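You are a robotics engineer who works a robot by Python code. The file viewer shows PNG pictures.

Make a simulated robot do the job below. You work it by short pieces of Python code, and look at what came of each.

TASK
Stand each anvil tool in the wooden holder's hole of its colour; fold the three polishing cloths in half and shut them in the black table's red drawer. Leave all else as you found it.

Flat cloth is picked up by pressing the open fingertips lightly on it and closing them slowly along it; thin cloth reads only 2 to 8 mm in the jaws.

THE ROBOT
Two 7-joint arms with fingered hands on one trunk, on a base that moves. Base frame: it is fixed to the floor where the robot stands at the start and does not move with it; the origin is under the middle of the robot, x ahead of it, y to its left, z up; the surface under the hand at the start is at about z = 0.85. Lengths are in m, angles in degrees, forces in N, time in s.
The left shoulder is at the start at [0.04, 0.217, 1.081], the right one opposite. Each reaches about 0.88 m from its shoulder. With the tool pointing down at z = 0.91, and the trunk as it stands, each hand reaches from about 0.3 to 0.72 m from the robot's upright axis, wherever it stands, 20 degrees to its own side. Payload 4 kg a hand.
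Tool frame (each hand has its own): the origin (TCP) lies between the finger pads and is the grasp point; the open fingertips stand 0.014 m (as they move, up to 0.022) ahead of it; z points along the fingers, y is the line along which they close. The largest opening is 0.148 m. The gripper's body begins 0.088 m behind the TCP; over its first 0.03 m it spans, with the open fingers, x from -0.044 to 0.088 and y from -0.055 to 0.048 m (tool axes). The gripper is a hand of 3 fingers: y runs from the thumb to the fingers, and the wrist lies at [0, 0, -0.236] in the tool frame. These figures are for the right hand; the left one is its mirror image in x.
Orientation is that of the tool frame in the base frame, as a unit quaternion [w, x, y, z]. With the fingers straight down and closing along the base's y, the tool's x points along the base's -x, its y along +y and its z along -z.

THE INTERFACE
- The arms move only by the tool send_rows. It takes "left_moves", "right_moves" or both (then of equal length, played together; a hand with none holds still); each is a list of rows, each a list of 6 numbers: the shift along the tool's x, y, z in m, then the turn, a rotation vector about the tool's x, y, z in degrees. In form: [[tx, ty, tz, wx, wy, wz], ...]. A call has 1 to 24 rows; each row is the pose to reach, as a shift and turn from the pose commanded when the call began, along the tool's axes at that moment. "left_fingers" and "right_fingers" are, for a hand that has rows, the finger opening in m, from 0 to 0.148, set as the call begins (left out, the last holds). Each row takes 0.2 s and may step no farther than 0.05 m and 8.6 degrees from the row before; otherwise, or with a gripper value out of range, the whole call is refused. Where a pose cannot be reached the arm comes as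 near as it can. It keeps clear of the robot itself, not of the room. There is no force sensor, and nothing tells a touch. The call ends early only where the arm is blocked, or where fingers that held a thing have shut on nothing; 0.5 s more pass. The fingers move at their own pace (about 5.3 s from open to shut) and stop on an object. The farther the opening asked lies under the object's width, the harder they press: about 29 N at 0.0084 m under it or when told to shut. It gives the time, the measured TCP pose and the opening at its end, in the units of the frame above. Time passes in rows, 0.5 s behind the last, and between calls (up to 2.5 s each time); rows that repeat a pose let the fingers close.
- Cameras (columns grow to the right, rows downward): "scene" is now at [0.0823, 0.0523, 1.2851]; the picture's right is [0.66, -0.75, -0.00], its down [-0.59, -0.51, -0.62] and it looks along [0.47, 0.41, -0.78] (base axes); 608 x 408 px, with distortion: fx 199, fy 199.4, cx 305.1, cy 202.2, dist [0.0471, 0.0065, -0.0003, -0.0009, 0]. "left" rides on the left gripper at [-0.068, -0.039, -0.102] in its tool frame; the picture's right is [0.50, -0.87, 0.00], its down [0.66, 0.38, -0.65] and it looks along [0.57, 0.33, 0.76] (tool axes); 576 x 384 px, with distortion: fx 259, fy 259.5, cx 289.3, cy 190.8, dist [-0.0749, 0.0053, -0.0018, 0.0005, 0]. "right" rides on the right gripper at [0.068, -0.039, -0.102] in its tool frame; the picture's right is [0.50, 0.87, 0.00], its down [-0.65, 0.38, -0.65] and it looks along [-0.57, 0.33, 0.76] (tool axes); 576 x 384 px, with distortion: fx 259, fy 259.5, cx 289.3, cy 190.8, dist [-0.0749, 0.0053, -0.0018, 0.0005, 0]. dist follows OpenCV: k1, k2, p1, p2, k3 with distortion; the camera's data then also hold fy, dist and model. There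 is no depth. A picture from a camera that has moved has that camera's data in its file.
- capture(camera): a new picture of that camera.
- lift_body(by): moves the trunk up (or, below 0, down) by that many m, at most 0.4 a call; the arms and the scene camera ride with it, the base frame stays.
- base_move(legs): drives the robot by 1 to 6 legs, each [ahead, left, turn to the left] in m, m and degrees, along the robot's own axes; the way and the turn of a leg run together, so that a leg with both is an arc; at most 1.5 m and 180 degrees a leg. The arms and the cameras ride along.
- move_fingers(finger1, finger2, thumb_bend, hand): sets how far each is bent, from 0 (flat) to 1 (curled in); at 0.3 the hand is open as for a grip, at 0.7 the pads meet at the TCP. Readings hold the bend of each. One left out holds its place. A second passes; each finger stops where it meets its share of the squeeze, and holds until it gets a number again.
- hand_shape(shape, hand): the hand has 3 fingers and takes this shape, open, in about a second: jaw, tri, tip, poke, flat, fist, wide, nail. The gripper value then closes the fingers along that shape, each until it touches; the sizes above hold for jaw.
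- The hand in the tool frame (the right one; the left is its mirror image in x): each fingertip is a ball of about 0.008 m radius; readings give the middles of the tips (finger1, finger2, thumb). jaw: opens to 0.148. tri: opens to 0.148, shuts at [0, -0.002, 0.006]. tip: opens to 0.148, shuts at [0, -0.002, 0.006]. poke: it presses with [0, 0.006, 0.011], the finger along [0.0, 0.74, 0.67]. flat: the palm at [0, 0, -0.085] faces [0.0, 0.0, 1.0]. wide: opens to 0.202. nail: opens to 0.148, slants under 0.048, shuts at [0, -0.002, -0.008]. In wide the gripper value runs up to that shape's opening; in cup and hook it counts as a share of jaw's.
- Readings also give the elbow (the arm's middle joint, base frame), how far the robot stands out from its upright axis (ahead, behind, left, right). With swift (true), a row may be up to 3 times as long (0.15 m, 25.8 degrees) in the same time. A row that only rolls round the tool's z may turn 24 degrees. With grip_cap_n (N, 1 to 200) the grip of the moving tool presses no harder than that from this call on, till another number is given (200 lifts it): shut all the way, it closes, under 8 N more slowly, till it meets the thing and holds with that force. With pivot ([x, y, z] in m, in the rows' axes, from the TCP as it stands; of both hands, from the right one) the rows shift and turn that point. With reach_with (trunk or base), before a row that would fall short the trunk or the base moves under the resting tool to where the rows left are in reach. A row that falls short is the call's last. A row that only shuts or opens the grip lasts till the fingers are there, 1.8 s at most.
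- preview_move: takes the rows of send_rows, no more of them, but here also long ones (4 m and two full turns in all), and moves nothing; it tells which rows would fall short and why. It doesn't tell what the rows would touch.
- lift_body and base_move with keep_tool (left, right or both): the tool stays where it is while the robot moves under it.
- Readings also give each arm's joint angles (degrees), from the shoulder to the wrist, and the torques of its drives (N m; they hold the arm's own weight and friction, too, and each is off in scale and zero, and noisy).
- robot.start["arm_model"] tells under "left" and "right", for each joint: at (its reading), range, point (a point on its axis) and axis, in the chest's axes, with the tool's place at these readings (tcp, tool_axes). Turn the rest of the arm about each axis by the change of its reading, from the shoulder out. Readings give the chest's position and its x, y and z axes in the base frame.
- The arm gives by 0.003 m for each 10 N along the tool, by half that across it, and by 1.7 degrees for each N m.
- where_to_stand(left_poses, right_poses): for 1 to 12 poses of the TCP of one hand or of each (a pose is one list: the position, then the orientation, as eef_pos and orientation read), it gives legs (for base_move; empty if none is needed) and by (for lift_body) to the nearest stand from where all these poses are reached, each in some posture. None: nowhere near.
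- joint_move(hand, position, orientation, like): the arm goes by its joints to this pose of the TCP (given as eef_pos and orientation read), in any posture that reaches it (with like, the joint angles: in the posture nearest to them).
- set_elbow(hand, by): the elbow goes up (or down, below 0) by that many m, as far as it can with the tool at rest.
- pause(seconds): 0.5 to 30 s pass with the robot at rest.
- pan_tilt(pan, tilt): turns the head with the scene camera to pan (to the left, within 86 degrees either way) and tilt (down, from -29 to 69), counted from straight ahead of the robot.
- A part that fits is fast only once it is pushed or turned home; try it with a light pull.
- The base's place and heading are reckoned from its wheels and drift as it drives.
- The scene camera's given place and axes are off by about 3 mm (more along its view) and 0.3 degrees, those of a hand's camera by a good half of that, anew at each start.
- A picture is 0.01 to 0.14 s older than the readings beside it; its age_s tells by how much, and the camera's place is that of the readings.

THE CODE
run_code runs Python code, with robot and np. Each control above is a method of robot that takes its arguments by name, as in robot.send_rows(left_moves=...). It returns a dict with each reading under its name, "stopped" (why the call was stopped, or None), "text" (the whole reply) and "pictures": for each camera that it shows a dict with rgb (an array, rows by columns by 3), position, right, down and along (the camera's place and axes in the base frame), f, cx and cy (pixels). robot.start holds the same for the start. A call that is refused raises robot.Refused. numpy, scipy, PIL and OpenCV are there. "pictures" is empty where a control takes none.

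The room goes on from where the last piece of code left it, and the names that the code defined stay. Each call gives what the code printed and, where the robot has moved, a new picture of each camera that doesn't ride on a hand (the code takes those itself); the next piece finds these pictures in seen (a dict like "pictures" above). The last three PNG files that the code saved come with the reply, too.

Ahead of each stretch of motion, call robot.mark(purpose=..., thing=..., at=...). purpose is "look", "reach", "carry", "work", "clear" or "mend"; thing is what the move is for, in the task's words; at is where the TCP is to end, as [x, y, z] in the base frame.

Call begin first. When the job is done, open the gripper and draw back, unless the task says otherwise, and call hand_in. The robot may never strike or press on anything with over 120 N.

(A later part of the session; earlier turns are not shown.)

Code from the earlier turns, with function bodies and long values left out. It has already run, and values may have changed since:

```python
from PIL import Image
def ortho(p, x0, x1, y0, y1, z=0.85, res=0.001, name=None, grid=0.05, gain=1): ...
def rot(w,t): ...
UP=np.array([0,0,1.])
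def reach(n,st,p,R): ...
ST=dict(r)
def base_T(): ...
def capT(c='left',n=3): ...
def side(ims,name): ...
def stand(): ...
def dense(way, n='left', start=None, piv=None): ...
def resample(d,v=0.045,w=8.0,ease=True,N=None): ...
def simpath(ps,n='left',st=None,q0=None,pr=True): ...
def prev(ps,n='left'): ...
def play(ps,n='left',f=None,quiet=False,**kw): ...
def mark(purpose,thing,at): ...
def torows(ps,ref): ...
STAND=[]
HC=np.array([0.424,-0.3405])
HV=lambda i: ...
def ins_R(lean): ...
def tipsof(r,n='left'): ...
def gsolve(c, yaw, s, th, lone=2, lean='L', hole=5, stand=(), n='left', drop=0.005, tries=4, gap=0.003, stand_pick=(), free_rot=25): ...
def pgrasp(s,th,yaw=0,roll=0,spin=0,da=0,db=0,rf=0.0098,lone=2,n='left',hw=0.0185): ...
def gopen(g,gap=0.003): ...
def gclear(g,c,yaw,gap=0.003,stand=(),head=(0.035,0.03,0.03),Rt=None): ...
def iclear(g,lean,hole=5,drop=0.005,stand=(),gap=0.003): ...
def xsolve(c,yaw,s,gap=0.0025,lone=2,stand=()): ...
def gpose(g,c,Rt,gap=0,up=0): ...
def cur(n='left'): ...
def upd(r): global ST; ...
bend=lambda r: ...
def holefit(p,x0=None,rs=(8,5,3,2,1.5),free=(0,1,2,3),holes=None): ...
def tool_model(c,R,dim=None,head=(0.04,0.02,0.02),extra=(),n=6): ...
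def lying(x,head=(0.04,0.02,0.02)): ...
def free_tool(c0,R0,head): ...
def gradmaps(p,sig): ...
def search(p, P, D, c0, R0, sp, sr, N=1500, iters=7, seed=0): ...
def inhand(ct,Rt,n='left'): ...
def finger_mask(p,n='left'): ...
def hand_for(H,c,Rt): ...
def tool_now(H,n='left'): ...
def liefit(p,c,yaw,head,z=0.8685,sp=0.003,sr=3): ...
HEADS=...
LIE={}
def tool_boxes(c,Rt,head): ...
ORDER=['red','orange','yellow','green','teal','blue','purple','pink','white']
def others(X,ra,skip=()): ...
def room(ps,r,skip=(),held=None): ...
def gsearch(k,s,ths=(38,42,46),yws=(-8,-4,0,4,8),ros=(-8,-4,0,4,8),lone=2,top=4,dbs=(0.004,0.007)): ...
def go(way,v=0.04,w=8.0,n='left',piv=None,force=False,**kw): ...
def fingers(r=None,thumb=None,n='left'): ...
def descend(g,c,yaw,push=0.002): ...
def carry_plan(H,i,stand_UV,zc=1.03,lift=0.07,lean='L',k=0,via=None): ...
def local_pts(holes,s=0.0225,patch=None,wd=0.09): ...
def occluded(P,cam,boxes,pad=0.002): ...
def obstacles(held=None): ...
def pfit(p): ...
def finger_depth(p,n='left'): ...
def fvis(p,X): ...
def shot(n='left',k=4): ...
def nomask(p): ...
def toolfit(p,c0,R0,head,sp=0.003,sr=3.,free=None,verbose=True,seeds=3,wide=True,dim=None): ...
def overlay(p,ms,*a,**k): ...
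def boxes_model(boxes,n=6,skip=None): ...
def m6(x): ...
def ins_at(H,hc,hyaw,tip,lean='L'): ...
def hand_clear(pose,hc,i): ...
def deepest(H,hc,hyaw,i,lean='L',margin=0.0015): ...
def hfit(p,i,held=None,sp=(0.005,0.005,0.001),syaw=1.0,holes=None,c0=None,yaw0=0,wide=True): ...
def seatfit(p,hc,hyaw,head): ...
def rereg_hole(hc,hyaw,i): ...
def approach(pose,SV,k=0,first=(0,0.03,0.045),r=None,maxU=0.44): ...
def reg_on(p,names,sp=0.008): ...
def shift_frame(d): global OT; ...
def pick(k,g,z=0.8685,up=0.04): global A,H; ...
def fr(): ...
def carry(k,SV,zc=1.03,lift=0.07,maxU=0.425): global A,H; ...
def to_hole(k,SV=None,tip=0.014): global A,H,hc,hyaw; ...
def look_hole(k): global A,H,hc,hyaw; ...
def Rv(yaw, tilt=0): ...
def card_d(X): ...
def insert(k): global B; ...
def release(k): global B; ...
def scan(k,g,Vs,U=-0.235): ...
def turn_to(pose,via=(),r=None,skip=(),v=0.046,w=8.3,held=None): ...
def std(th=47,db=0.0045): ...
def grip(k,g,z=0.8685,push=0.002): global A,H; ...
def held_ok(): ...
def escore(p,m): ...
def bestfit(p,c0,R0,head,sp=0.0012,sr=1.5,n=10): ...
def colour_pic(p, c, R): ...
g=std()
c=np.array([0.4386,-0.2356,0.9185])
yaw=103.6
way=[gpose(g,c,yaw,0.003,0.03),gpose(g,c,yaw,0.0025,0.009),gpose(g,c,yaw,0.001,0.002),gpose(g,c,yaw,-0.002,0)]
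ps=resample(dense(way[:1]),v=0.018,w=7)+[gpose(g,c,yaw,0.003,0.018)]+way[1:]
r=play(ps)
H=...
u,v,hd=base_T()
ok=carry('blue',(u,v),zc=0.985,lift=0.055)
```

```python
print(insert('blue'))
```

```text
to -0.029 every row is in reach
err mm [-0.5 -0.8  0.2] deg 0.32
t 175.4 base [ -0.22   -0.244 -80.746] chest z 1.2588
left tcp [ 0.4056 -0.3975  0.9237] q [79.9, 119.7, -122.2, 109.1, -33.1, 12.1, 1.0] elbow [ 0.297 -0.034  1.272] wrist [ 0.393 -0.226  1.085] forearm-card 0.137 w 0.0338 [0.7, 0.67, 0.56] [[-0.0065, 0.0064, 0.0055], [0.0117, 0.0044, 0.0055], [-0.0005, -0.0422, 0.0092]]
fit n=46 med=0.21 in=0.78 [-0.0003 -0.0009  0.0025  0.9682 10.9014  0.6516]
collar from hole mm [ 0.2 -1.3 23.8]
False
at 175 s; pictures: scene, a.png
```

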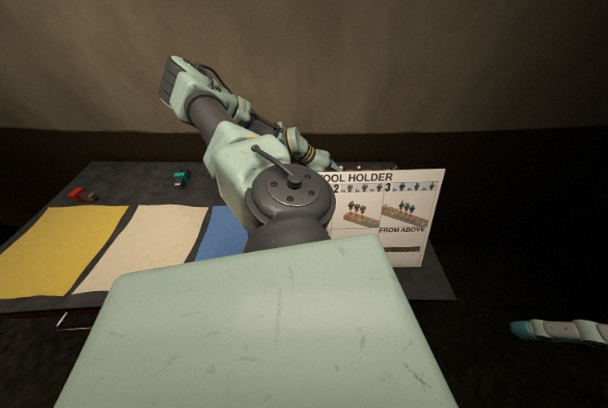

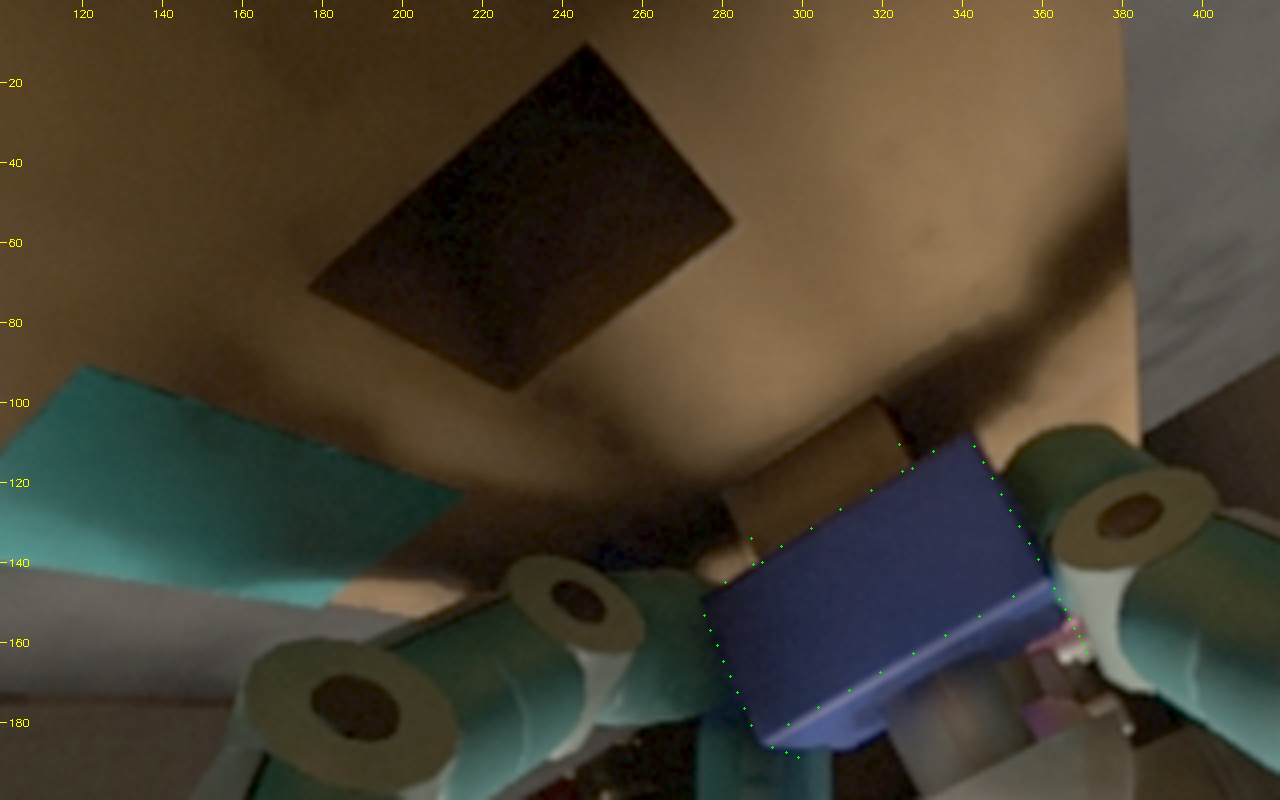

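```python
release('blue'); print(STAND,base_T())
S=capT('scene',4)
ortho(S,0.25,0.62,-0.25,0.65,z=0.8685,res=0.0007,name='c.png',grid=0.05,gain=1.5);
```

```text
fingers 0.0551 [[-0.0065, 0.0049, 0.0044], [0.0081, 0.0055, 0.0048], [0.0002, -0.0644, 0.0071]]
err mm [1.  0.3 1.1] deg 0.19
t 178.1 base [ -0.22   -0.244 -80.746] chest z 1.2588
left tcp [ 0.4013 -0.3564  0.9638] q [74.3, 127.7, -115.1, 112.4, -34.4, 18.6, -0.9] elbow [ 0.267 -0.     1.302] wrist [ 0.388 -0.185  1.125] forearm-card 0.147 w 0.049 [0.69, 0.69, 0.44] [[-0.0075, 0.0047, 0.0049], [0.0081, 0.0055, 0.0048], [0.0005, -0.0581, 0.0057]]
fit n=80 med=0.25 in=0.93 [ 0.0004  0.0002 -0.0003 -0.1234]
fit n=50 med=0.12 in=0.94 [ 0.001  -0.     -0.0008 -1.6073]
seat offset mm [ 1.  -0.  -0.8] yaw -1.6
[8, 7, 6, 5] (np.float64(-0.21981312466161754), np.float64(-0.24367527289368646), np.float64(-80.77455279348838))
at 178 s; pictures: scene, b.png, c.png
```

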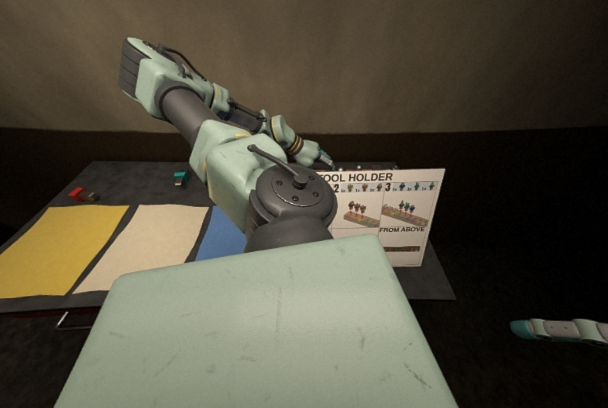

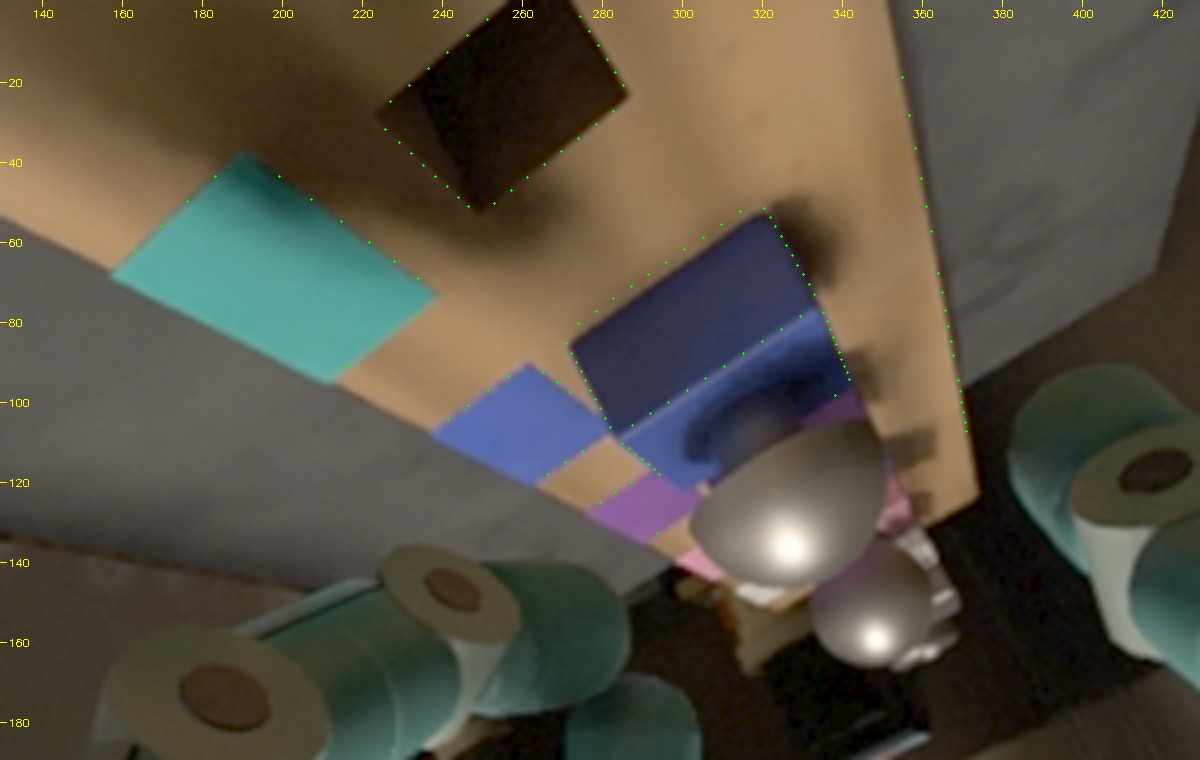

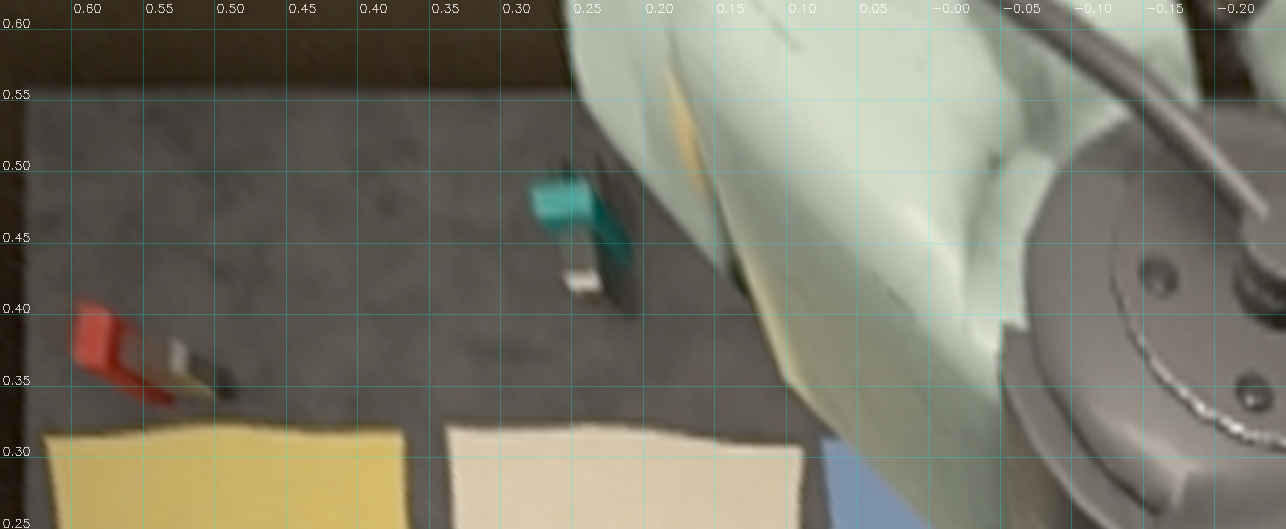

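```python
LIE['teal']=(np.array([0.458,0.238,0.8685]),-172.)
def upg(th=0,db=0.004): return pgrasp(-1,th,0,0,0,da=0.0,db=db,rf=0.0098)
g0=upg(); print(g0['r'],(g0['T']*1000).round(1))
print([ (j['range']) for j in (robot.start['arm_model']['left']['joints'] if 'joints' in robot.start['arm_model']['left'] else [])])
for SV in (-0.10,-0.04,0.02):
    st2=(-0.222,SV,-80.7,ST['chest position'][2]); s0=stand(); 
    u,v,hd=base_T(); st2=(s0[0],s0[1]+SV-v,s0[2],s0[3])
    for k,c2 in (('teal',[0.43,0.20,0.8685]),('green',[0.43,0.12,0.8685])):
        c,yaw=LIE[k]; start=(cur()[0]+[0,SV-v,0],cur()[1])
        way=[(start[0]+[0,0.03,0.05],start[1]),gpose(g0,c,yaw,0,0.12),gpose(g0,c,yaw),gpose(g0,c2,90,0,0.0),gpose(std(),c2,90),gpose(std(),c2,90,0,0.1),hand_for(H,[HC[0],HV(ORDER.index(k)),1.0],ins_R('L')),hand_for(H,[HC[0],HV(ORDER.index(k)),0.92],ins_R('L'))]
        ps=resample(dense(way,start=start)); print(SV,k,len(ps),'reach %.3f'%reach('left',st2,*gpose(g0,c,yaw)),end=' '); o=simpath(ps,st=st2)
        if o: print('    J7',[round(s['q'][6]) for s in o[1][::4]],'J5',[round(s['q'][4]) for s in o[1][::4]],'J1',[round(s['q'][0]) for s in o[1][::4]])
```

```text
[0.00980029 0.00980029 0.04769986] [[  8.5  26.3   4. ]
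 [ -8.5  26.3   4. ]
 [  0.  -26.3   4. ]]
[]
-0.1 teal 53 reach 0.579 cost 104 mg 10 cl 0.094 end [  93.  112. -127.  107.  -84.   14.   54.] psi -65
    J7 [-1, -11, 0, 26, 66, 67, 39, 11, 14, 60, 48, 45, 51, 55] J5 [-34, -12, -4, -11, -42, -71, -66, -69, -86, -117, -117, -98, -91, -84] J1 [74, 53, 38, 36, 52, 79, 75, 73, 67, 48, 38, 46, 67, 86]
-0.1 green 58 reach 0.516 cost 67 mg 13 cl 0.123 end [ 116.  132. -127.  108.  -96.   44.   35.] psi -90
    J7 [-1, 1, 12, 60, 101, 128, 105, 73, 41, 16, 54, 46, 44, 43, 40] J5 [-34, -20, -1, -24, -43, -57, -60, -62, -64, -82, -122, -129, -114, -103, -95] J1 [74, 56, 34, 34, 35, 46, 54, 57, 58, 67, 59, 45, 57, 79, 106]
-0.04 teal 53 reach 0.549 cost 75 mg 12 cl 0.094 end [  82.  101. -119.  104. -101.    8.   82.] psi -60
    J7 [-1, -10, 2, 31, 73, 81, 54, 25, 28, 62, 51, 52, 61, 77] J5 [-34, -12, -2, -9, -36, -69, -72, -68, -87, -118, -117, -102, -99, -99] J1 [74, 52, 35, 31, 41, 72, 70, 66, 59, 40, 35, 45, 69, 85]
-0.04 green 58 reach 0.502 cost 65 mg 13 cl 0.123 end [ 133.  131. -133.  107. -114.   56.   42.] psi -105
    J7 [-1, 2, 43, 85, 121, 146, 124, 92, 60, 31, 57, 44, 46, 49, 47] J5 [-34, -20, -33, -52, -67, -80, -84, -87, -89, -93, -122, -134, -121, -113, -112] J1 [74, 55, 47, 45, 44, 54, 63, 65, 66, 67, 56, 50, 64, 91, 126]
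0.02 teal 53 reach 0.523 cost 72 mg 13 cl 0.094 end [-32. 100. -16.  99. -61.  -7.  64.] psi -45
    J7 [-1, 1, 13, 44, 84, 85, 68, 42, 41, 63, 57, 59, 68, 64] J5 [-34, -23, -9, -16, -37, -50, -77, -81, -97, -117, -108, -96, -77, -60] J1 [74, 56, 37, 29, 34, 54, 66, 65, 57, 28, 15, 27, 14, -22]
0.02 green 58 reach 0.495 cost 68 mg 13 cl 0.123 end [ 47. 100. -92. 104. -74.  -2.  64.] psi -50
    J7 [-1, 14, 62, 100, 133, 155, 133, 103, 73, 44, 61, 53, 56, 65, 69] J5 [-34, -33, -54, -68, -80, -81, -81, -84, -88, -92, -118, -118, -110, -91, -80] J1 [74, 60, 55, 52, 49, 46, 49, 52, 55, 57, 39, 14, 38, 38, 43]
at 178 s; pictures: none, as the robot has not moved
```

```python
c,yaw=LIE['teal']; mark('reach','teal anvil tool',gpose(g0,c,yaw)[0])
ok=approach(gpose(g0,c,yaw,0.003,0.075),(-0.222,-0.10),first=(0,0.05,0.05),r=fr(),maxU=0.46)
if ok:
    A=shot(); c2,yaw2,m=liefit(A,c,yaw,HEADS['teal'],sp=0.008,sr=6); print(c2,yaw2); overlay(A,[m],'a.png',s=4); Image.fromarray(A['rgb']).resize((1152,768)).save('b.png')
```

```text
16 every row is in reach {'wall': 61.0, 'table': 89.5, 'holder': 48.5, 'tools': 19.3, 'card': 115.8}
err mm [ 0.2 -1.3 -2.3] deg 0.49
t 182.5 base [ -0.22   -0.244 -80.775] chest z 1.259
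left tcp [0.4602 0.0689 0.9509] q [44.6, 123.3, -140.4, 71.0, -11.9, 48.9, 49.7] elbow [ 0.286 -0.049  1.375] wrist [0.461 0.068 1.187] forearm-card 0.299 w 0.0472 [0.69, 0.69, 0.45] [[-0.0078, 0.0053, 0.0053], [0.0081, 0.0055, 0.0048], [0.0001, -0.0565, 0.0059]]
t 184.7 base [ -0.224  -0.096 -80.175] chest z 1.259
left tcp [0.4547 0.216  0.9517] q [44.9, 123.3, -140.6, 70.6, -11.8, 49.5, 49.7] elbow [0.281 0.098 1.374] wrist [0.456 0.217 1.187] forearm-card 0.402 w 0.0472 [0.69, 0.69, 0.45] [[-0.0078, 0.0053, 0.0053], [0.0081, 0.0055, 0.0048], [0.0001, -0.0565, 0.0059]]
fit n=90 med=0.34 in=0.74 [ 0.0005 -0.0077 -0.     -0.0002  0.0003  0.0132]
[0.45845556 0.23029096 0.8685    ] -171.9868082886901
at 185 s; pictures: scene, a.png, b.png
```

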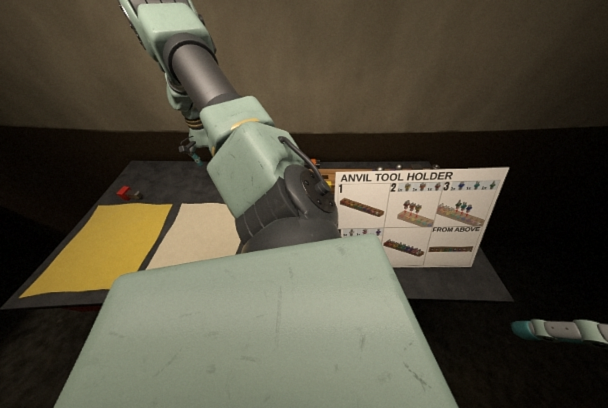

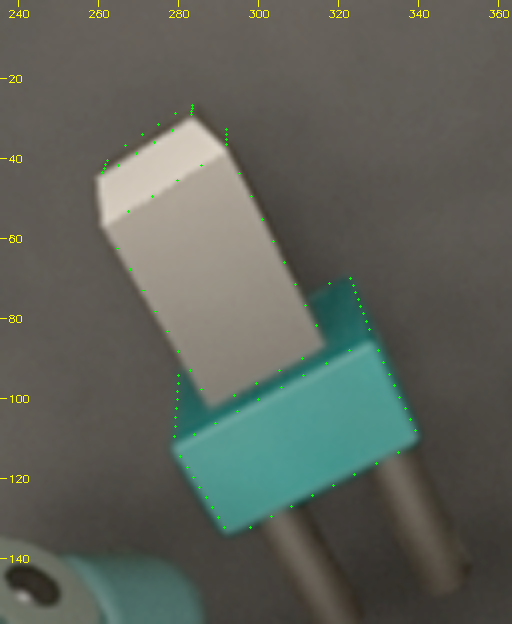

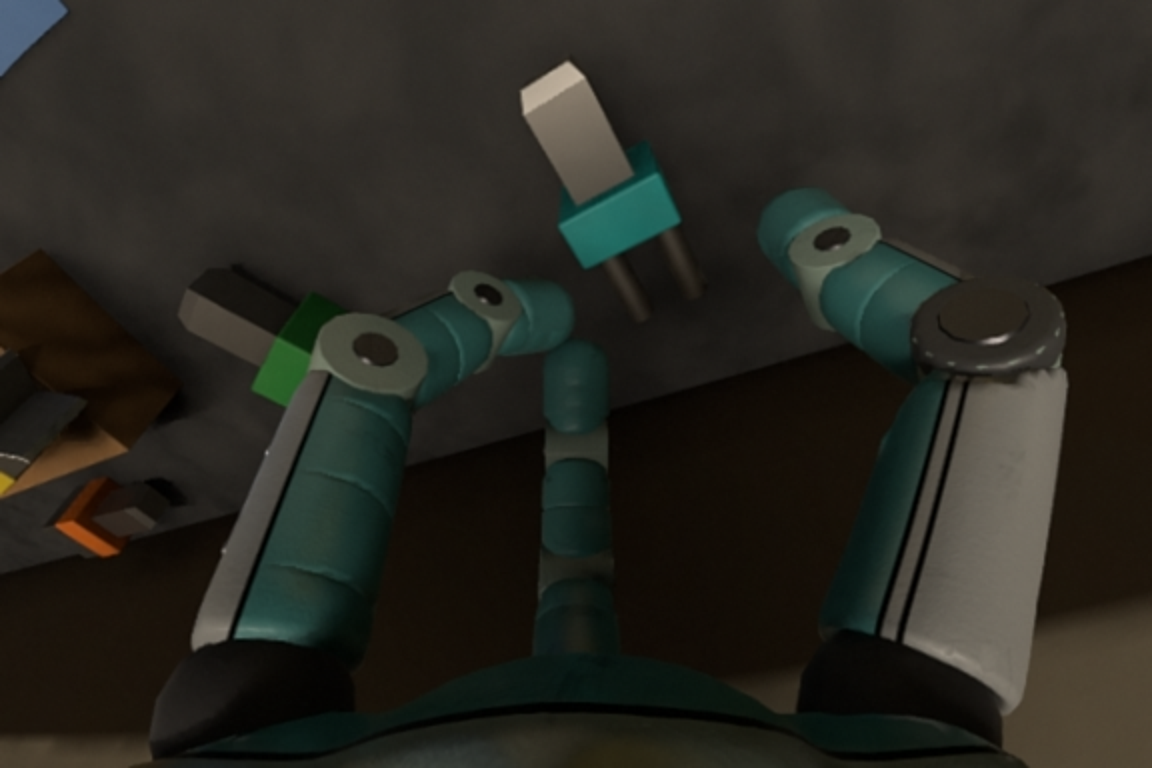

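```python
LIE['teal']=(c2,yaw2)
ct,Rt,m=toolfit(A,c2,rot(UP,np.radians(yaw2)),HEADS['teal'],sp=0.002,sr=4)
cg,yg,mg=liefit(A,*LIE['green'],HEADS['green'],sp=0.012,sr=10); print(cg,yg)
side([overlay(A,[m],s=4),overlay(A,[mg],s=4)],'a.png')
```

```text
fit n=87 med=0.27 in=0.80 [-0.      0.0001  0.0018 -0.1082  1.5528  0.0579]
fit n=75 med=0.19 in=0.97 [ 0.009   0.0087  0.      0.0002 -0.0003 -1.0772]
[0.46900357 0.0737063  0.8685    ] -151.0772267386238
at 185 s; pictures: a.png
```

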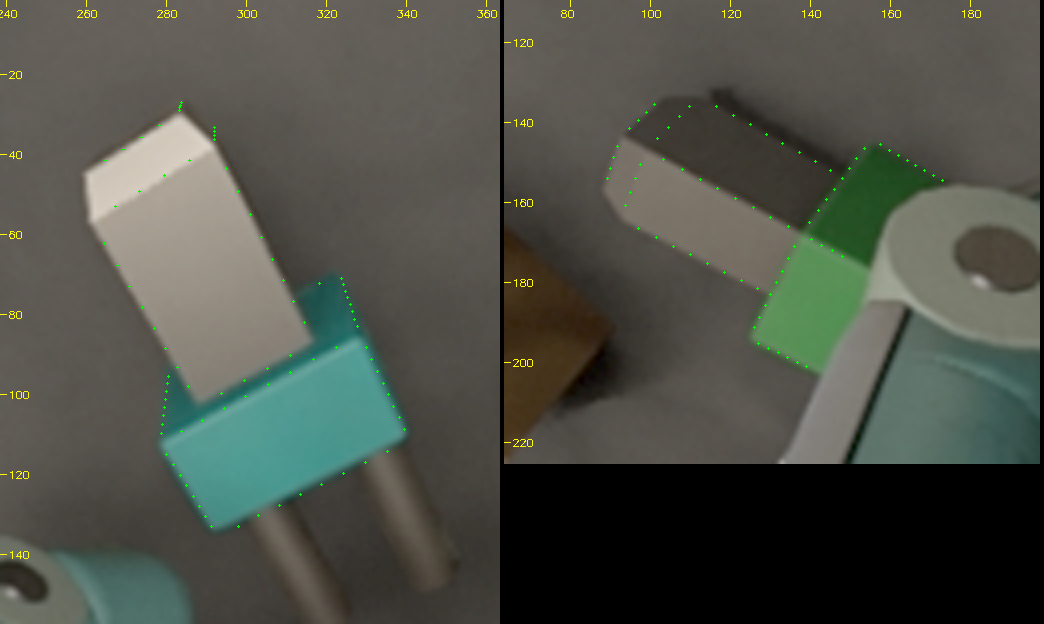

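```python
LIE['green']=(cg,yg)
c,yaw=LIE['teal']
print(room([gpose(g0,c,yaw,0.003,0.004),gpose(g0,c,yaw,-0.002)],fr(),['teal']))
r=descend(g0,c,yaw,0.002)
if r and not r['stopped']:
    fingers(thumb=0.025); held_ok()
    A=shot(); ct,Rt,m=toolfit(A,c,rot(UP,np.radians(yaw)),HEADS['teal'],sp=0.002,sr=2); H=inhand(ct,Rt); overlay(A,[m],'a.png',s=4); del LIE['teal']
    cN=np.array([0.42,0.20,ct[2]]); yaw_now=np.degrees(np.arctan2(Rt[1,0],Rt[0,0])); dR=rot(UP,np.radians(90-yaw_now))
    p,R=cur(); way=[(p+[0,0,0.012],R),hand_for(H,cN+[0,0,0.012],dR@Rt),hand_for(H,cN+[0,0,0.003],dR@Rt),hand_for(H,cN+[0,0,-0.0003],dR@Rt)]
    ps=[way[0]]+resample(dense(way[1:2],start=way[0],piv=H[0]),v=0.04,w=12)+way[2:]; print(len(ps),prev(ps),room(ps,fr(),held=None))
```

```text
{'wall': 59.1, 'table': 14.5, 'holder': 196.1, 'tools': 84.3, 'card': 425.7}
err mm [-1.5 -0.1  0.1] deg 0.32
t 186.6 base [ -0.224  -0.096 -80.175] chest z 1.2601
left tcp [0.4597 0.211  0.8783] q [66.1, 122.9, -146.9, 65.2, -30.8, 45.7, 63.4] elbow [0.275 0.13  1.313] wrist [0.459 0.212 1.114] forearm-card 0.390 w 0.0482 [0.68, 0.68, 0.45] [[-0.0089, 0.0065, 0.0058], [0.0095, 0.006, 0.0062], [0.0001, -0.0565, 0.0059]]
fingers 0.0335 [[-0.0096, 0.007, 0.0076], [0.0108, 0.0078, 0.0068], [-0.0004, -0.0409, 0.0088]]
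held True 0.0335 [0.007  0.0078]
fit n=89 med=0.28 in=0.82 [-0.0006 -0.0021 -0.0001 -0.4551 -0.6431 -2.9051]
tool [0.4578 0.2281 0.8684] axis [-0.996 -0.089  0.011] b [ 0.012 -0.007  1.   ] tips in tool [[7.3, 23.1, 3.1], [-13.1, 22.9, 4.2], [0.4, -25.2, 1.7]]
12 every row is in reach {'wall': 59.7, 'table': 15.1, 'holder': 171.4, 'tools': 70.0, 'card': 393.3}
at 188 s; pictures: scene, a.png
```

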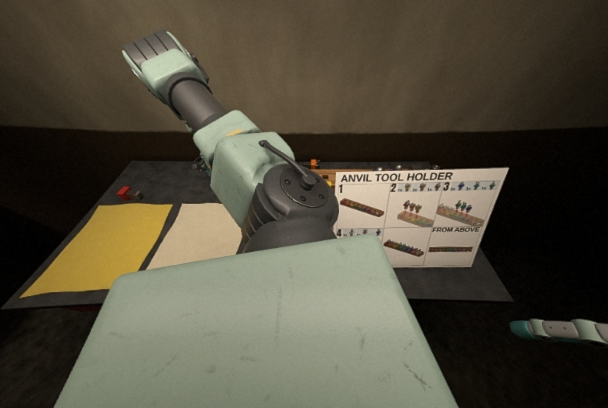

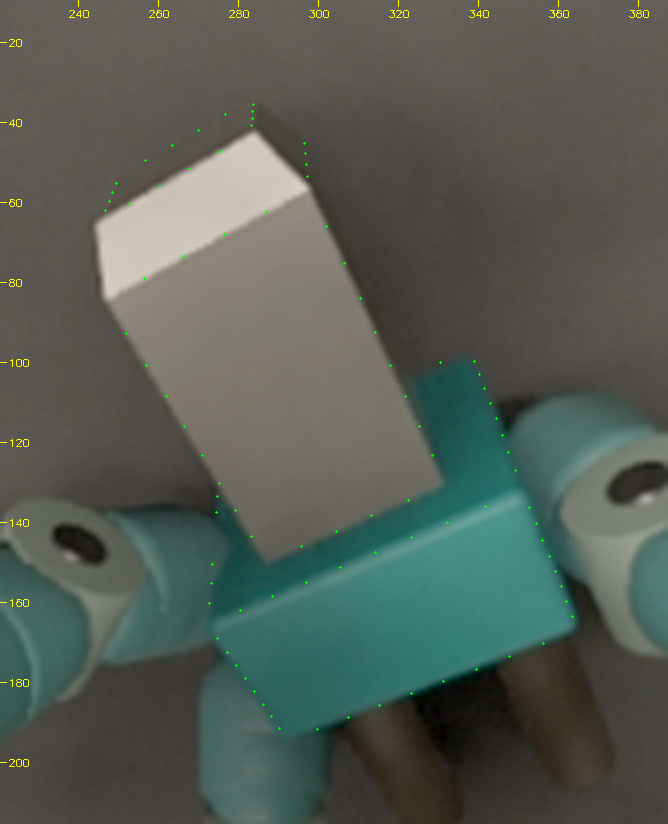

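```python
cN=np.array([0.44,0.215,ct[2]])
way=[(p+[0,0,0.010],R),hand_for(H,cN+[0,0,0.010],dR@Rt),hand_for(H,cN+[0,0,0.003],dR@Rt),hand_for(H,cN+[0,0,-0.0003],dR@Rt)]
ps=[way[0]]+resample(dense(way[1:2],start=way[0],piv=H[0]),v=0.04,w=8.4,ease=False)+way[2:]; print(len(ps),prev(ps))
g=std(); print(room([gpose(g,cN,90,0.003,0.004),gpose(g,cN,90,-0.002)],g['r']+[0,0,0.008]))
mark('carry','teal anvil tool',way[-1][0])
r=play(ps)
if not r['stopped']:
    A=shot(); ct,Rt,m=toolfit(A,*tool_now(H),HEADS['teal'],sp=0.002,sr=3); im0=overlay(A,[m],s=3)
    fingers(thumb=0.044); fingers(thumb=0.055)
    A=shot(); c,yaw,m=liefit(A,ct,90,HEADS['teal'],sp=0.003,sr=4); print(c,yaw); side([im0,overlay(A,[m],s=3)],'a.png'); LIE['teal']=(c,yaw)
```

```text
15 every row is in reach
{'wall': 75.5, 'table': 6.0, 'holder': 99.1, 'tools': 48.2, 'card': 296.8}
err mm [-1.1 -1.9  0.9] deg 0.26
t 191.4 base [ -0.224  -0.096 -80.175] chest z 1.2594
left tcp [0.4232 0.2112 0.8797] q [71.1, 133.9, -136.7, 75.4, -59.3, 46.7, -14.6] elbow [0.229 0.176 1.317] wrist [0.424 0.213 1.115] forearm-card 0.418 w 0.0338 [0.67, 0.67, 0.56] [[-0.0118, 0.0068, 0.0073], [0.0108, 0.0078, 0.0068], [-0.0004, -0.0409, 0.0088]]
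fit n=82 med=0.25 in=0.77 [ 0.0003  0.0003  0.0009 -0.3961  0.9943 -0.4723]
fingers 0.0432 [[-0.01, 0.0056, 0.0089], [0.0093, 0.0059, 0.0058], [0.0001, -0.052, 0.0079]]
fingers 0.0497 [[-0.0167, 0.0064, 0.0067], [0.011, 0.0057, 0.0068], [0.0005, -0.0558, 0.0055]]
fit n=83 med=0.25 in=0.75 [ 0.0036 -0.0004  0.      0.001   0.0001  2.0924]
[0.44369669 0.21311554 0.8685    ] 92.09239776643909
at 194 s; pictures: scene, a.png
```

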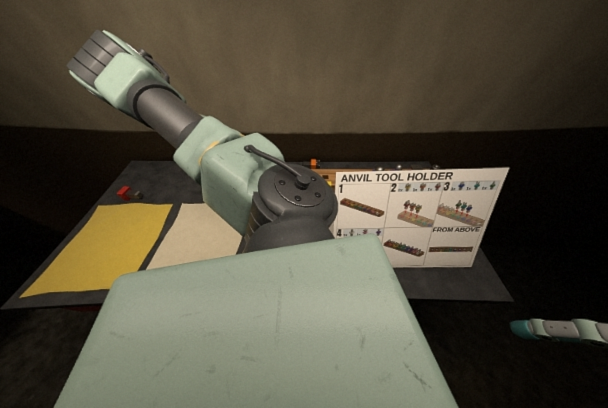

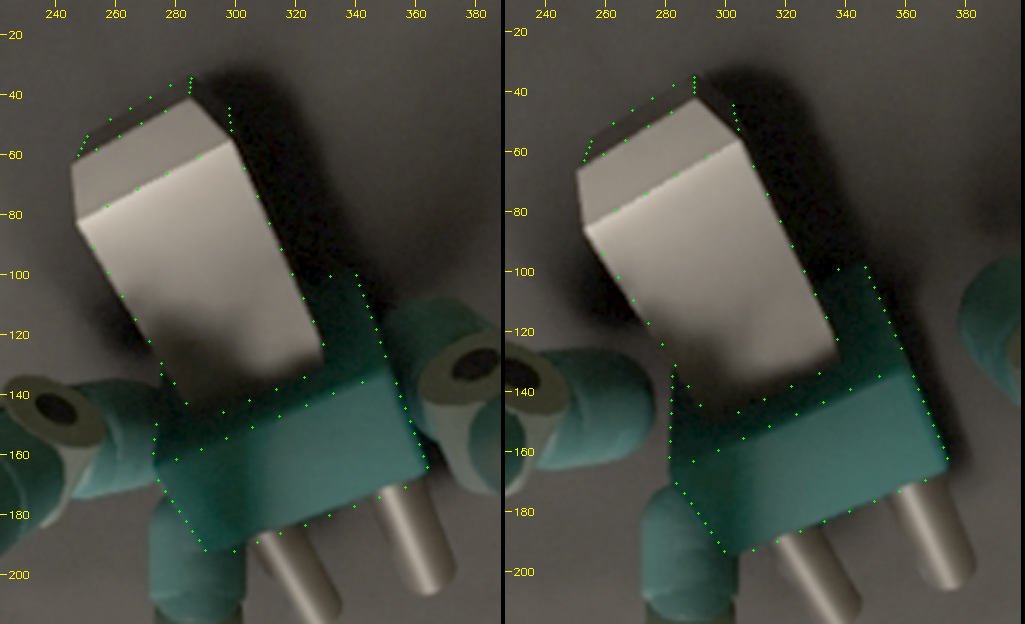

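```python
def regrip(k,g,g0):
    global H,A
    c,yaw=LIE[k]; p,R=cur(); piv=-(g['R'].T@g['p'])
    ps=[(p+R[:,1]*0.002,R)]; ps+=resample(dense([gpose(g,c,yaw,0.003,0.001)],start=ps[0],piv=piv),v=0.03,w=8.3,ease=False)+[gpose(g,c,yaw,-0.001)]
    pv=prev(ps); print(len(ps),pv,room(ps,fr()))
    if not pv.startswith('every'): return False
    mark('reach',k+' anvil tool',ps[-1][0]); r=play(ps)
    if r['stopped']: return False
    A=shot(); c,yaw,m=liefit(A,c,yaw,HEADS[k],sp=0.002,sr=2); im0=overlay(A,[m],s=3); d=rot(UP,-np.radians(yaw))@(cur()[0]-gpose(g,c,yaw)[0]); print('off',(d*1000).round(1),yaw)
    LIE[k]=(c,yaw)
    if abs(d[0])>0.0025 or abs(d[1])>0.004: side([im0],'a.png'); return False
    fingers(r=[0.0100,0.0100],thumb=0.025); held_ok()
    A=shot(); ct,Rt,m=toolfit(A,c,rot(UP,np.radians(yaw)),HEADS[k],sp=0.002,sr=2); H=inhand(ct,Rt); side([im0,overlay(A,[m],s=3)],'a.png'); del LIE[k]; print(tips_in(ct,Rt) if 'tips_in' in globals() else ''); return True
print(regrip('teal',g,g0))
```

```text
8 every row is in reach {'wall': 71.4, 'table': 4.7, 'holder': 98.1, 'tools': -0.1, 'card': 300.4}
err mm [-1.3 -0.8  0.2] deg 0.33
t 196.3 base [ -0.224  -0.096 -80.175] chest z 1.2595
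left tcp [0.4223 0.2079 0.8771] q [9.8, 101.5, -108.7, 89.7, -100.1, 43.4, 63.2] elbow [ 0.35  -0.021  1.303] wrist [0.428 0.035 1.037] forearm-card 0.264 w 0.0472 [0.69, 0.68, 0.45] [[-0.0095, 0.0055, 0.006], [0.011, 0.0057, 0.0068], [0.0005, -0.0558, 0.0055]]
fit n=76 med=0.34 in=0.76 [ 0.0001  0.0002 -0.      0.0001 -0.0003  0.0643]
off [-0.9 -0.7 -0.1] 92.15667486006126
fingers 0.0338 [[-0.0094, 0.0077, 0.0063], [0.01, 0.0077, 0.0068], [0.0005, -0.04, 0.0093]]
held True 0.0338 [0.0077 0.0077]
fit n=74 med=0.33 in=0.73 [-0.0056  0.0002 -0.0001  1.2911  0.248   0.7755]
tool [0.4382 0.2135 0.8684] axis [-0.051  0.999 -0.004] b [0.022 0.005 1.   ] tips in tool [[5.6, 22.6, 11.1], [-7.1, 22.4, -3.5], [0.3, -25.3, 3.2]]

True
at 198 s; pictures: scene, a.png
```

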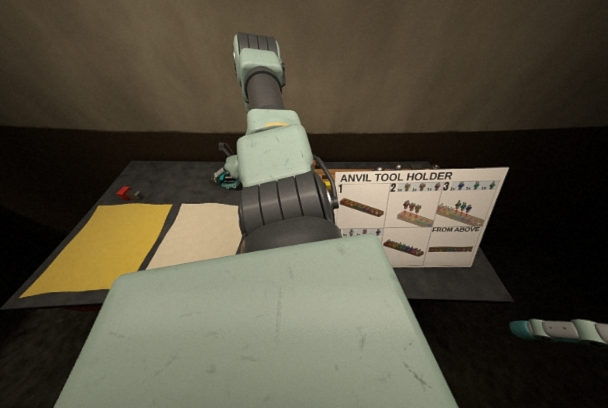

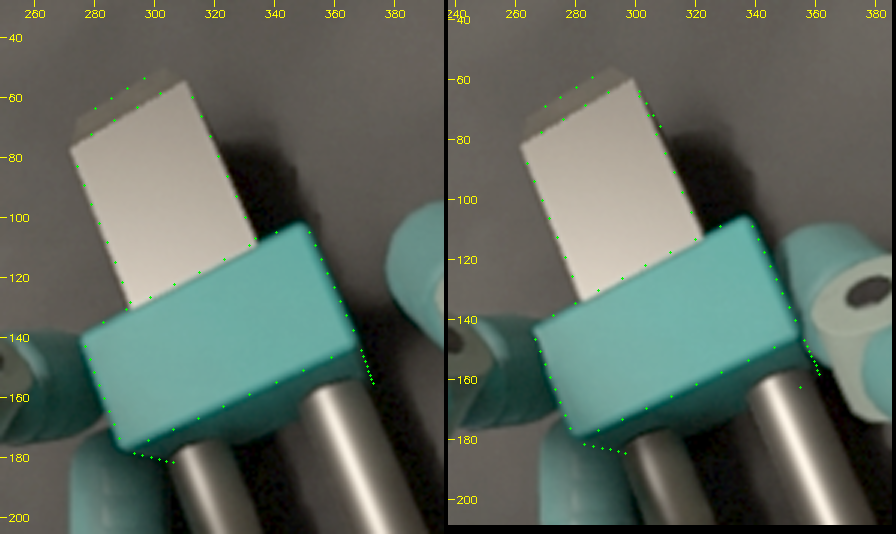

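```python
u,v,hd=base_T()
ok=carry('teal',(u,v),zc=1.0,lift=0.125)
print(ok, held_ok())
if ok: to_hole('teal',None,tip=0.016)
```

```text
0 18 every row is in reach {'wall': 80.7, 'table': 76.7, 'holder': 44.8, 'tools': 19.4, 'card': 131.5} (10, array([ 47., 113., -83., 111., -60.,  15.,  49.]))
err mm [1.3 1.4 0.8] deg 0.38
t 202.1 base [ -0.224  -0.096 -80.175] chest z 1.2595
left tcp [ 0.4103 -0.3304  1.0063] q [52.7, 113.9, -86.0, 111.7, -66.5, 18.0, 53.1] elbow [0.32  0.052 1.335] wrist [ 0.403 -0.171  1.18 ] forearm-card 0.184 w 0.0338 [0.68, 0.68, 0.57] [[-0.0109, 0.007, 0.0052], [0.0098, 0.0061, 0.0057], [-0.0001, -0.0411, 0.0087]]
fit n=66 med=0.24 in=0.83 [ 0.001   0.0004 -0.0003  1.9957 -1.7593  0.3272]
tool [ 0.4274 -0.3382  1.0005] axis [-0.012  0.033 -0.999] b [0.032 0.999 0.033] tips in tool [[6.0, 23.3, 11.6], [-8.1, 21.7, -3.5], [-0.0, -25.2, 4.6]]
held False 0.0338 [0.007  0.0061]
True False
err mm [-1.3 -1.  -1.2] deg 0.27
t 203.2 base [ -0.224  -0.096 -80.175] chest z 1.2595
left tcp [ 0.4064 -0.3296  0.9712] q [51.4, 111.3, -92.5, 112.2, -65.2, 5.7, 56.3] elbow [0.327 0.04  1.324] wrist [ 0.392 -0.165  1.139] forearm-card 0.163 w 0.0338 [0.68, 0.68, 0.57] [[-0.0109, 0.007, 0.0052], [0.0088, 0.0073, 0.0062], [-0.0001, -0.0411, 0.0087]]
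fit n=59 med=0.15 in=0.92 [ 0.0001 -0.0013 -0.0006  0.0096 -0.6759  0.4701]
tool [ 0.424  -0.3384  0.9654] axis [-0.007  0.009 -1.   ] b [0.001 1.    0.009] tips in tool [[5.8, 23.4, 12.8], [-7.5, 23.1, -1.8], [-0.8, -25.1, 5.9]]
fit n=64 med=0.21 in=0.97 [ 0.0006 -0.0009  0.      0.0422]
hole [ 0.4246 -0.3414  0.901 ] 0.04 tip [ 0.4236 -0.3379  0.9154]
at 203 s; pictures: scene, a.png
```

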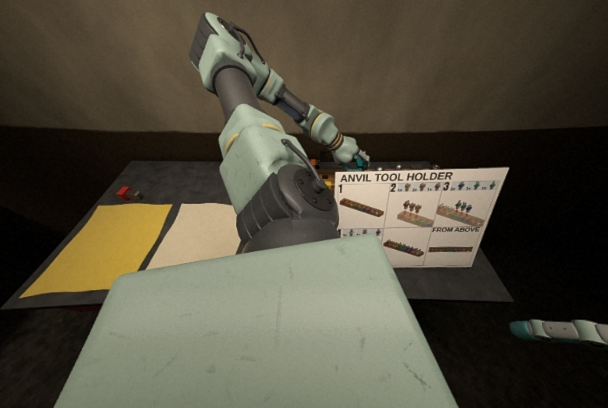

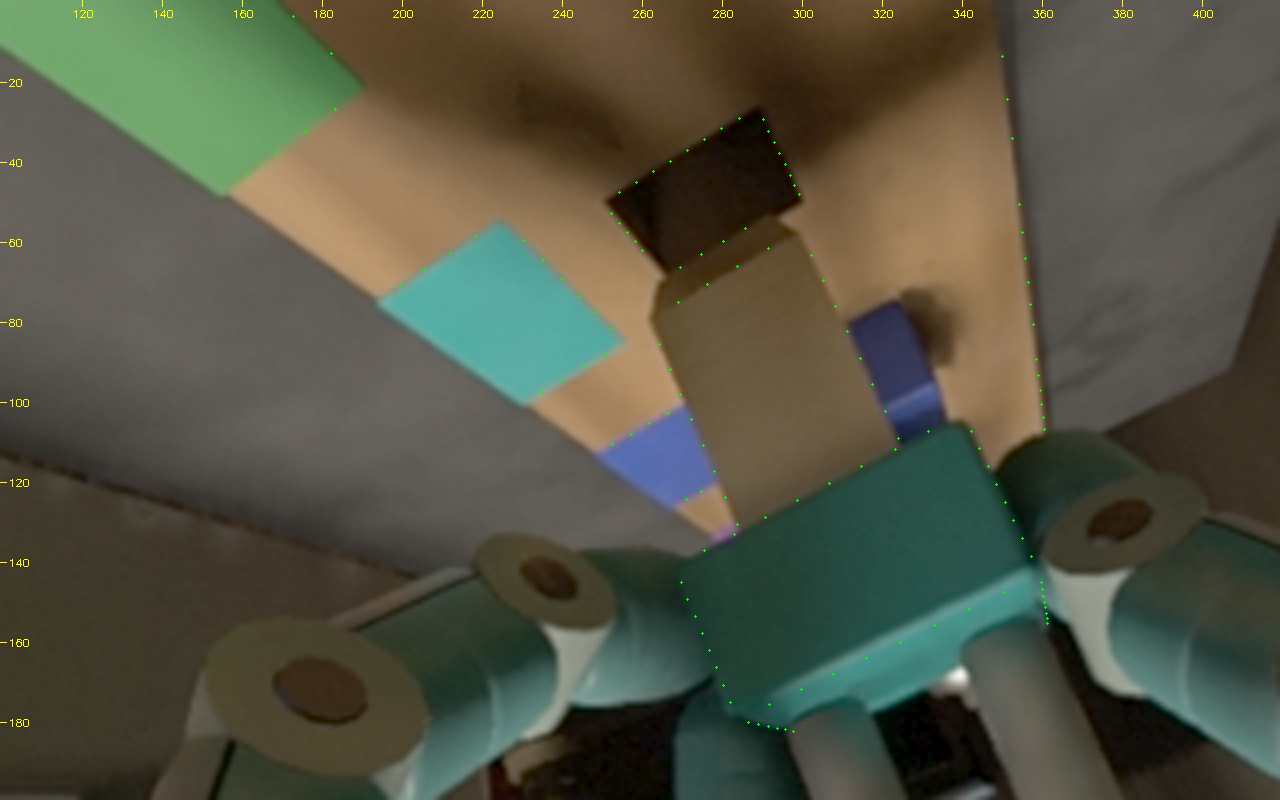

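```python
ok=insert('teal'); print(ok)
if ok: release('teal'); print(STAND,base_T())
```

```text
to -0.032 every row is in reach
err mm [-1.3  0.1  1. ] deg 0.12
t 206.1 base [ -0.224  -0.096 -80.175] chest z 1.2595
left tcp [ 0.4068 -0.3321  0.9259] q [60.5, 106.6, -105.4, 108.5, -63.4, 1.1, 53.0] elbow [0.337 0.031 1.291] wrist [ 0.391 -0.166  1.092] forearm-card 0.159 w 0.0338 [0.68, 0.68, 0.57] [[-0.0109, 0.007, 0.0052], [0.0088, 0.0073, 0.0062], [-0.0001, -0.0411, 0.0087]]
fit n=48 med=0.25 in=0.73 [-0.0008  0.0021  0.0032  2.2598 11.7022  0.0733]
collar from hole mm [-1.   2.5 22.4]
False
at 206 s; pictures: scene, a.png
```

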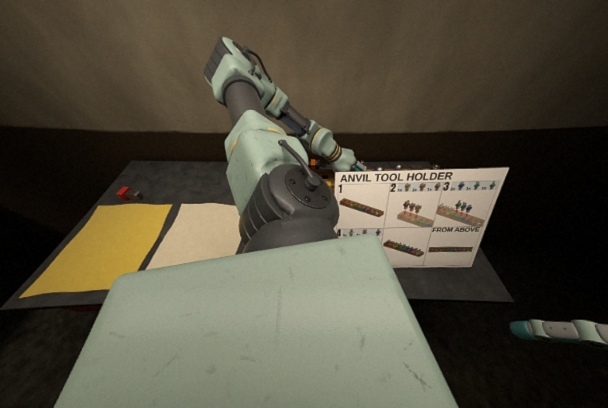

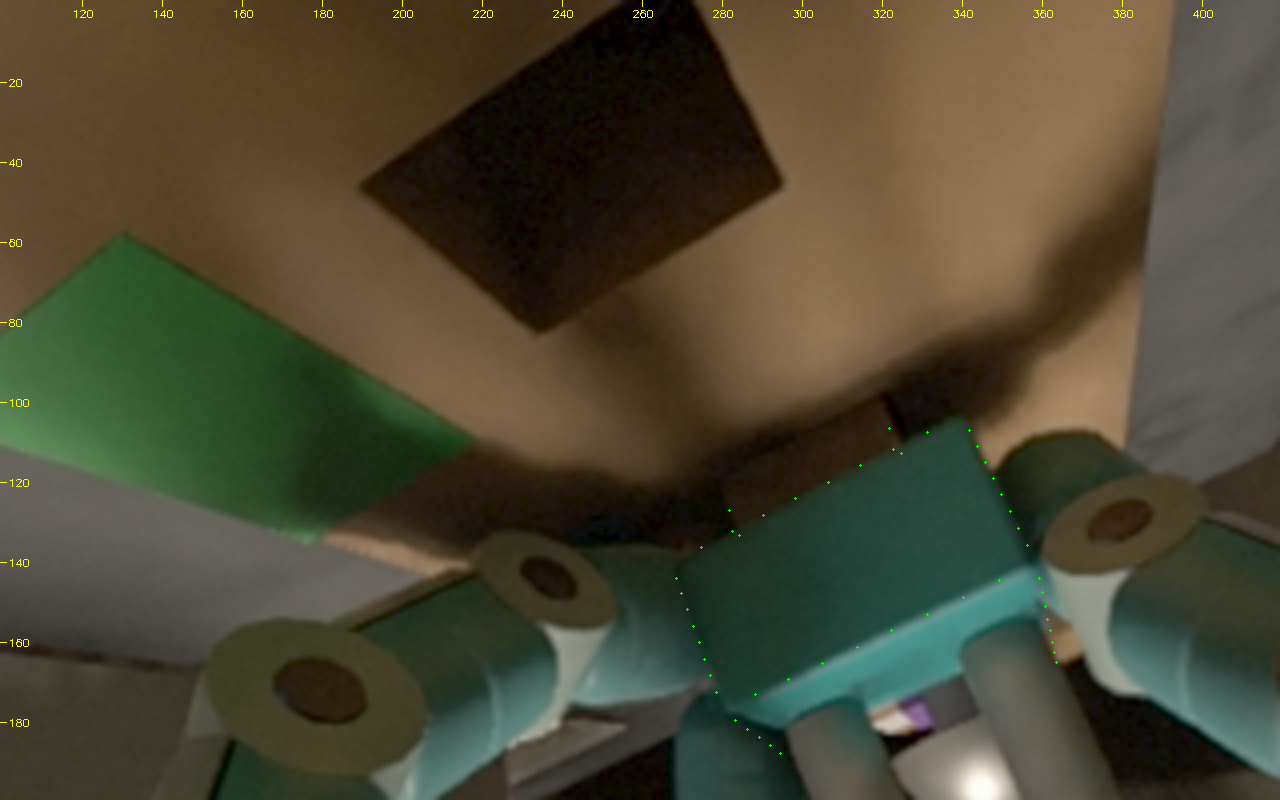

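```python
release('teal'); print(STAND,base_T())
c,yaw=LIE['green']; p,R=cur(); hov=gpose(g0,c,yaw,0.003,0.06)
mark('reach','green anvil tool',gpose(g0,c,yaw)[0])
r=turn_to(hov,via=[(p+[0,0.05,0.06],R)])
if r and not r['stopped']:
    A=shot(); c2,yaw2,m=liefit(A,c,yaw,HEADS['green'],sp=0.005,sr=4); print(c2,yaw2); overlay(A,[m],'a.png',s=4); Image.fromarray(A['rgb']).resize((1152,768)).save('c.png')
```

```text
fingers 0.0569 [[-0.0115, 0.007, 0.0066], [0.01, 0.0056, 0.0059], [0.0002, -0.0621, 0.0067]]
err mm [-0.2 -0.2 -0.5] deg 0.09
t 208.7 base [ -0.224  -0.096 -80.175] chest z 1.2586
left tcp [ 0.4024 -0.2916  0.966 ] q [67.4, 116.4, -105.8, 113.6, -67.9, 10.5, 50.1] elbow [0.308 0.085 1.304] wrist [ 0.387 -0.125  1.132] forearm-card 0.170 w 0.0486 [0.69, 0.68, 0.44] [[-0.0094, 0.0049, 0.0051], [0.01, 0.0056, 0.0059], [0.0002, -0.0571, 0.0056]]
fit n=81 med=0.19 in=0.88 [-0.0001 -0.0001 -0.0006 -0.046 ]
fit n=52 med=0.18 in=0.90 [ 0.0012  0.0004 -0.0011 -1.2644]
seat offset mm [ 1.2  0.4 -1.1] yaw -1.3
[8, 7, 6, 5, 4] (np.float64(-0.22410154656540868), np.float64(-0.09514838622138248), np.float64(-80.17074723406343))
0 18 every row is in reach {'wall': 38.0, 'table': 74.5, 'holder': 43.8, 'tools': 15.8, 'card': 137.4} (11, array([  26.,  119., -108.,   86.,  -28.,   37.,  107.]))
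1 33 left hand would fall short: row 14, 15, 16, 17 (row 14: joint 7 at its end (1 is at the shoulder); s {'wall': 38.0, 'table': 74.5, 'holder': 42.9, 'tools': 13.4, 'card': 130.9} None
err mm [-1.7 -0.8 -0.1] deg 0.37
t 212.8 base [ -0.224  -0.095 -80.171] chest z 1.2589
left tcp [0.4791 0.0516 0.9381] q [32.9, 121.3, -109.8, 86.7, -38.4, 39.1, 112.6] elbow [0.3   0.054 1.393] wrist [0.48  0.053 1.174] forearm-card 0.342 w 0.0475 [0.69, 0.68, 0.45] [[-0.0091, 0.0062, 0.0054], [0.01, 0.0056, 0.0059], [0.0001, -0.0558, 0.0055]]
fit n=89 med=0.36 in=0.82 [ 0.0007  0.0008 -0.      0.0017  0.0004 -0.091 ]
[0.46969035 0.07446999 0.8685    ] -151.16818402059965
at 213 s; pictures: scene, b.png, a.png, c.png
```

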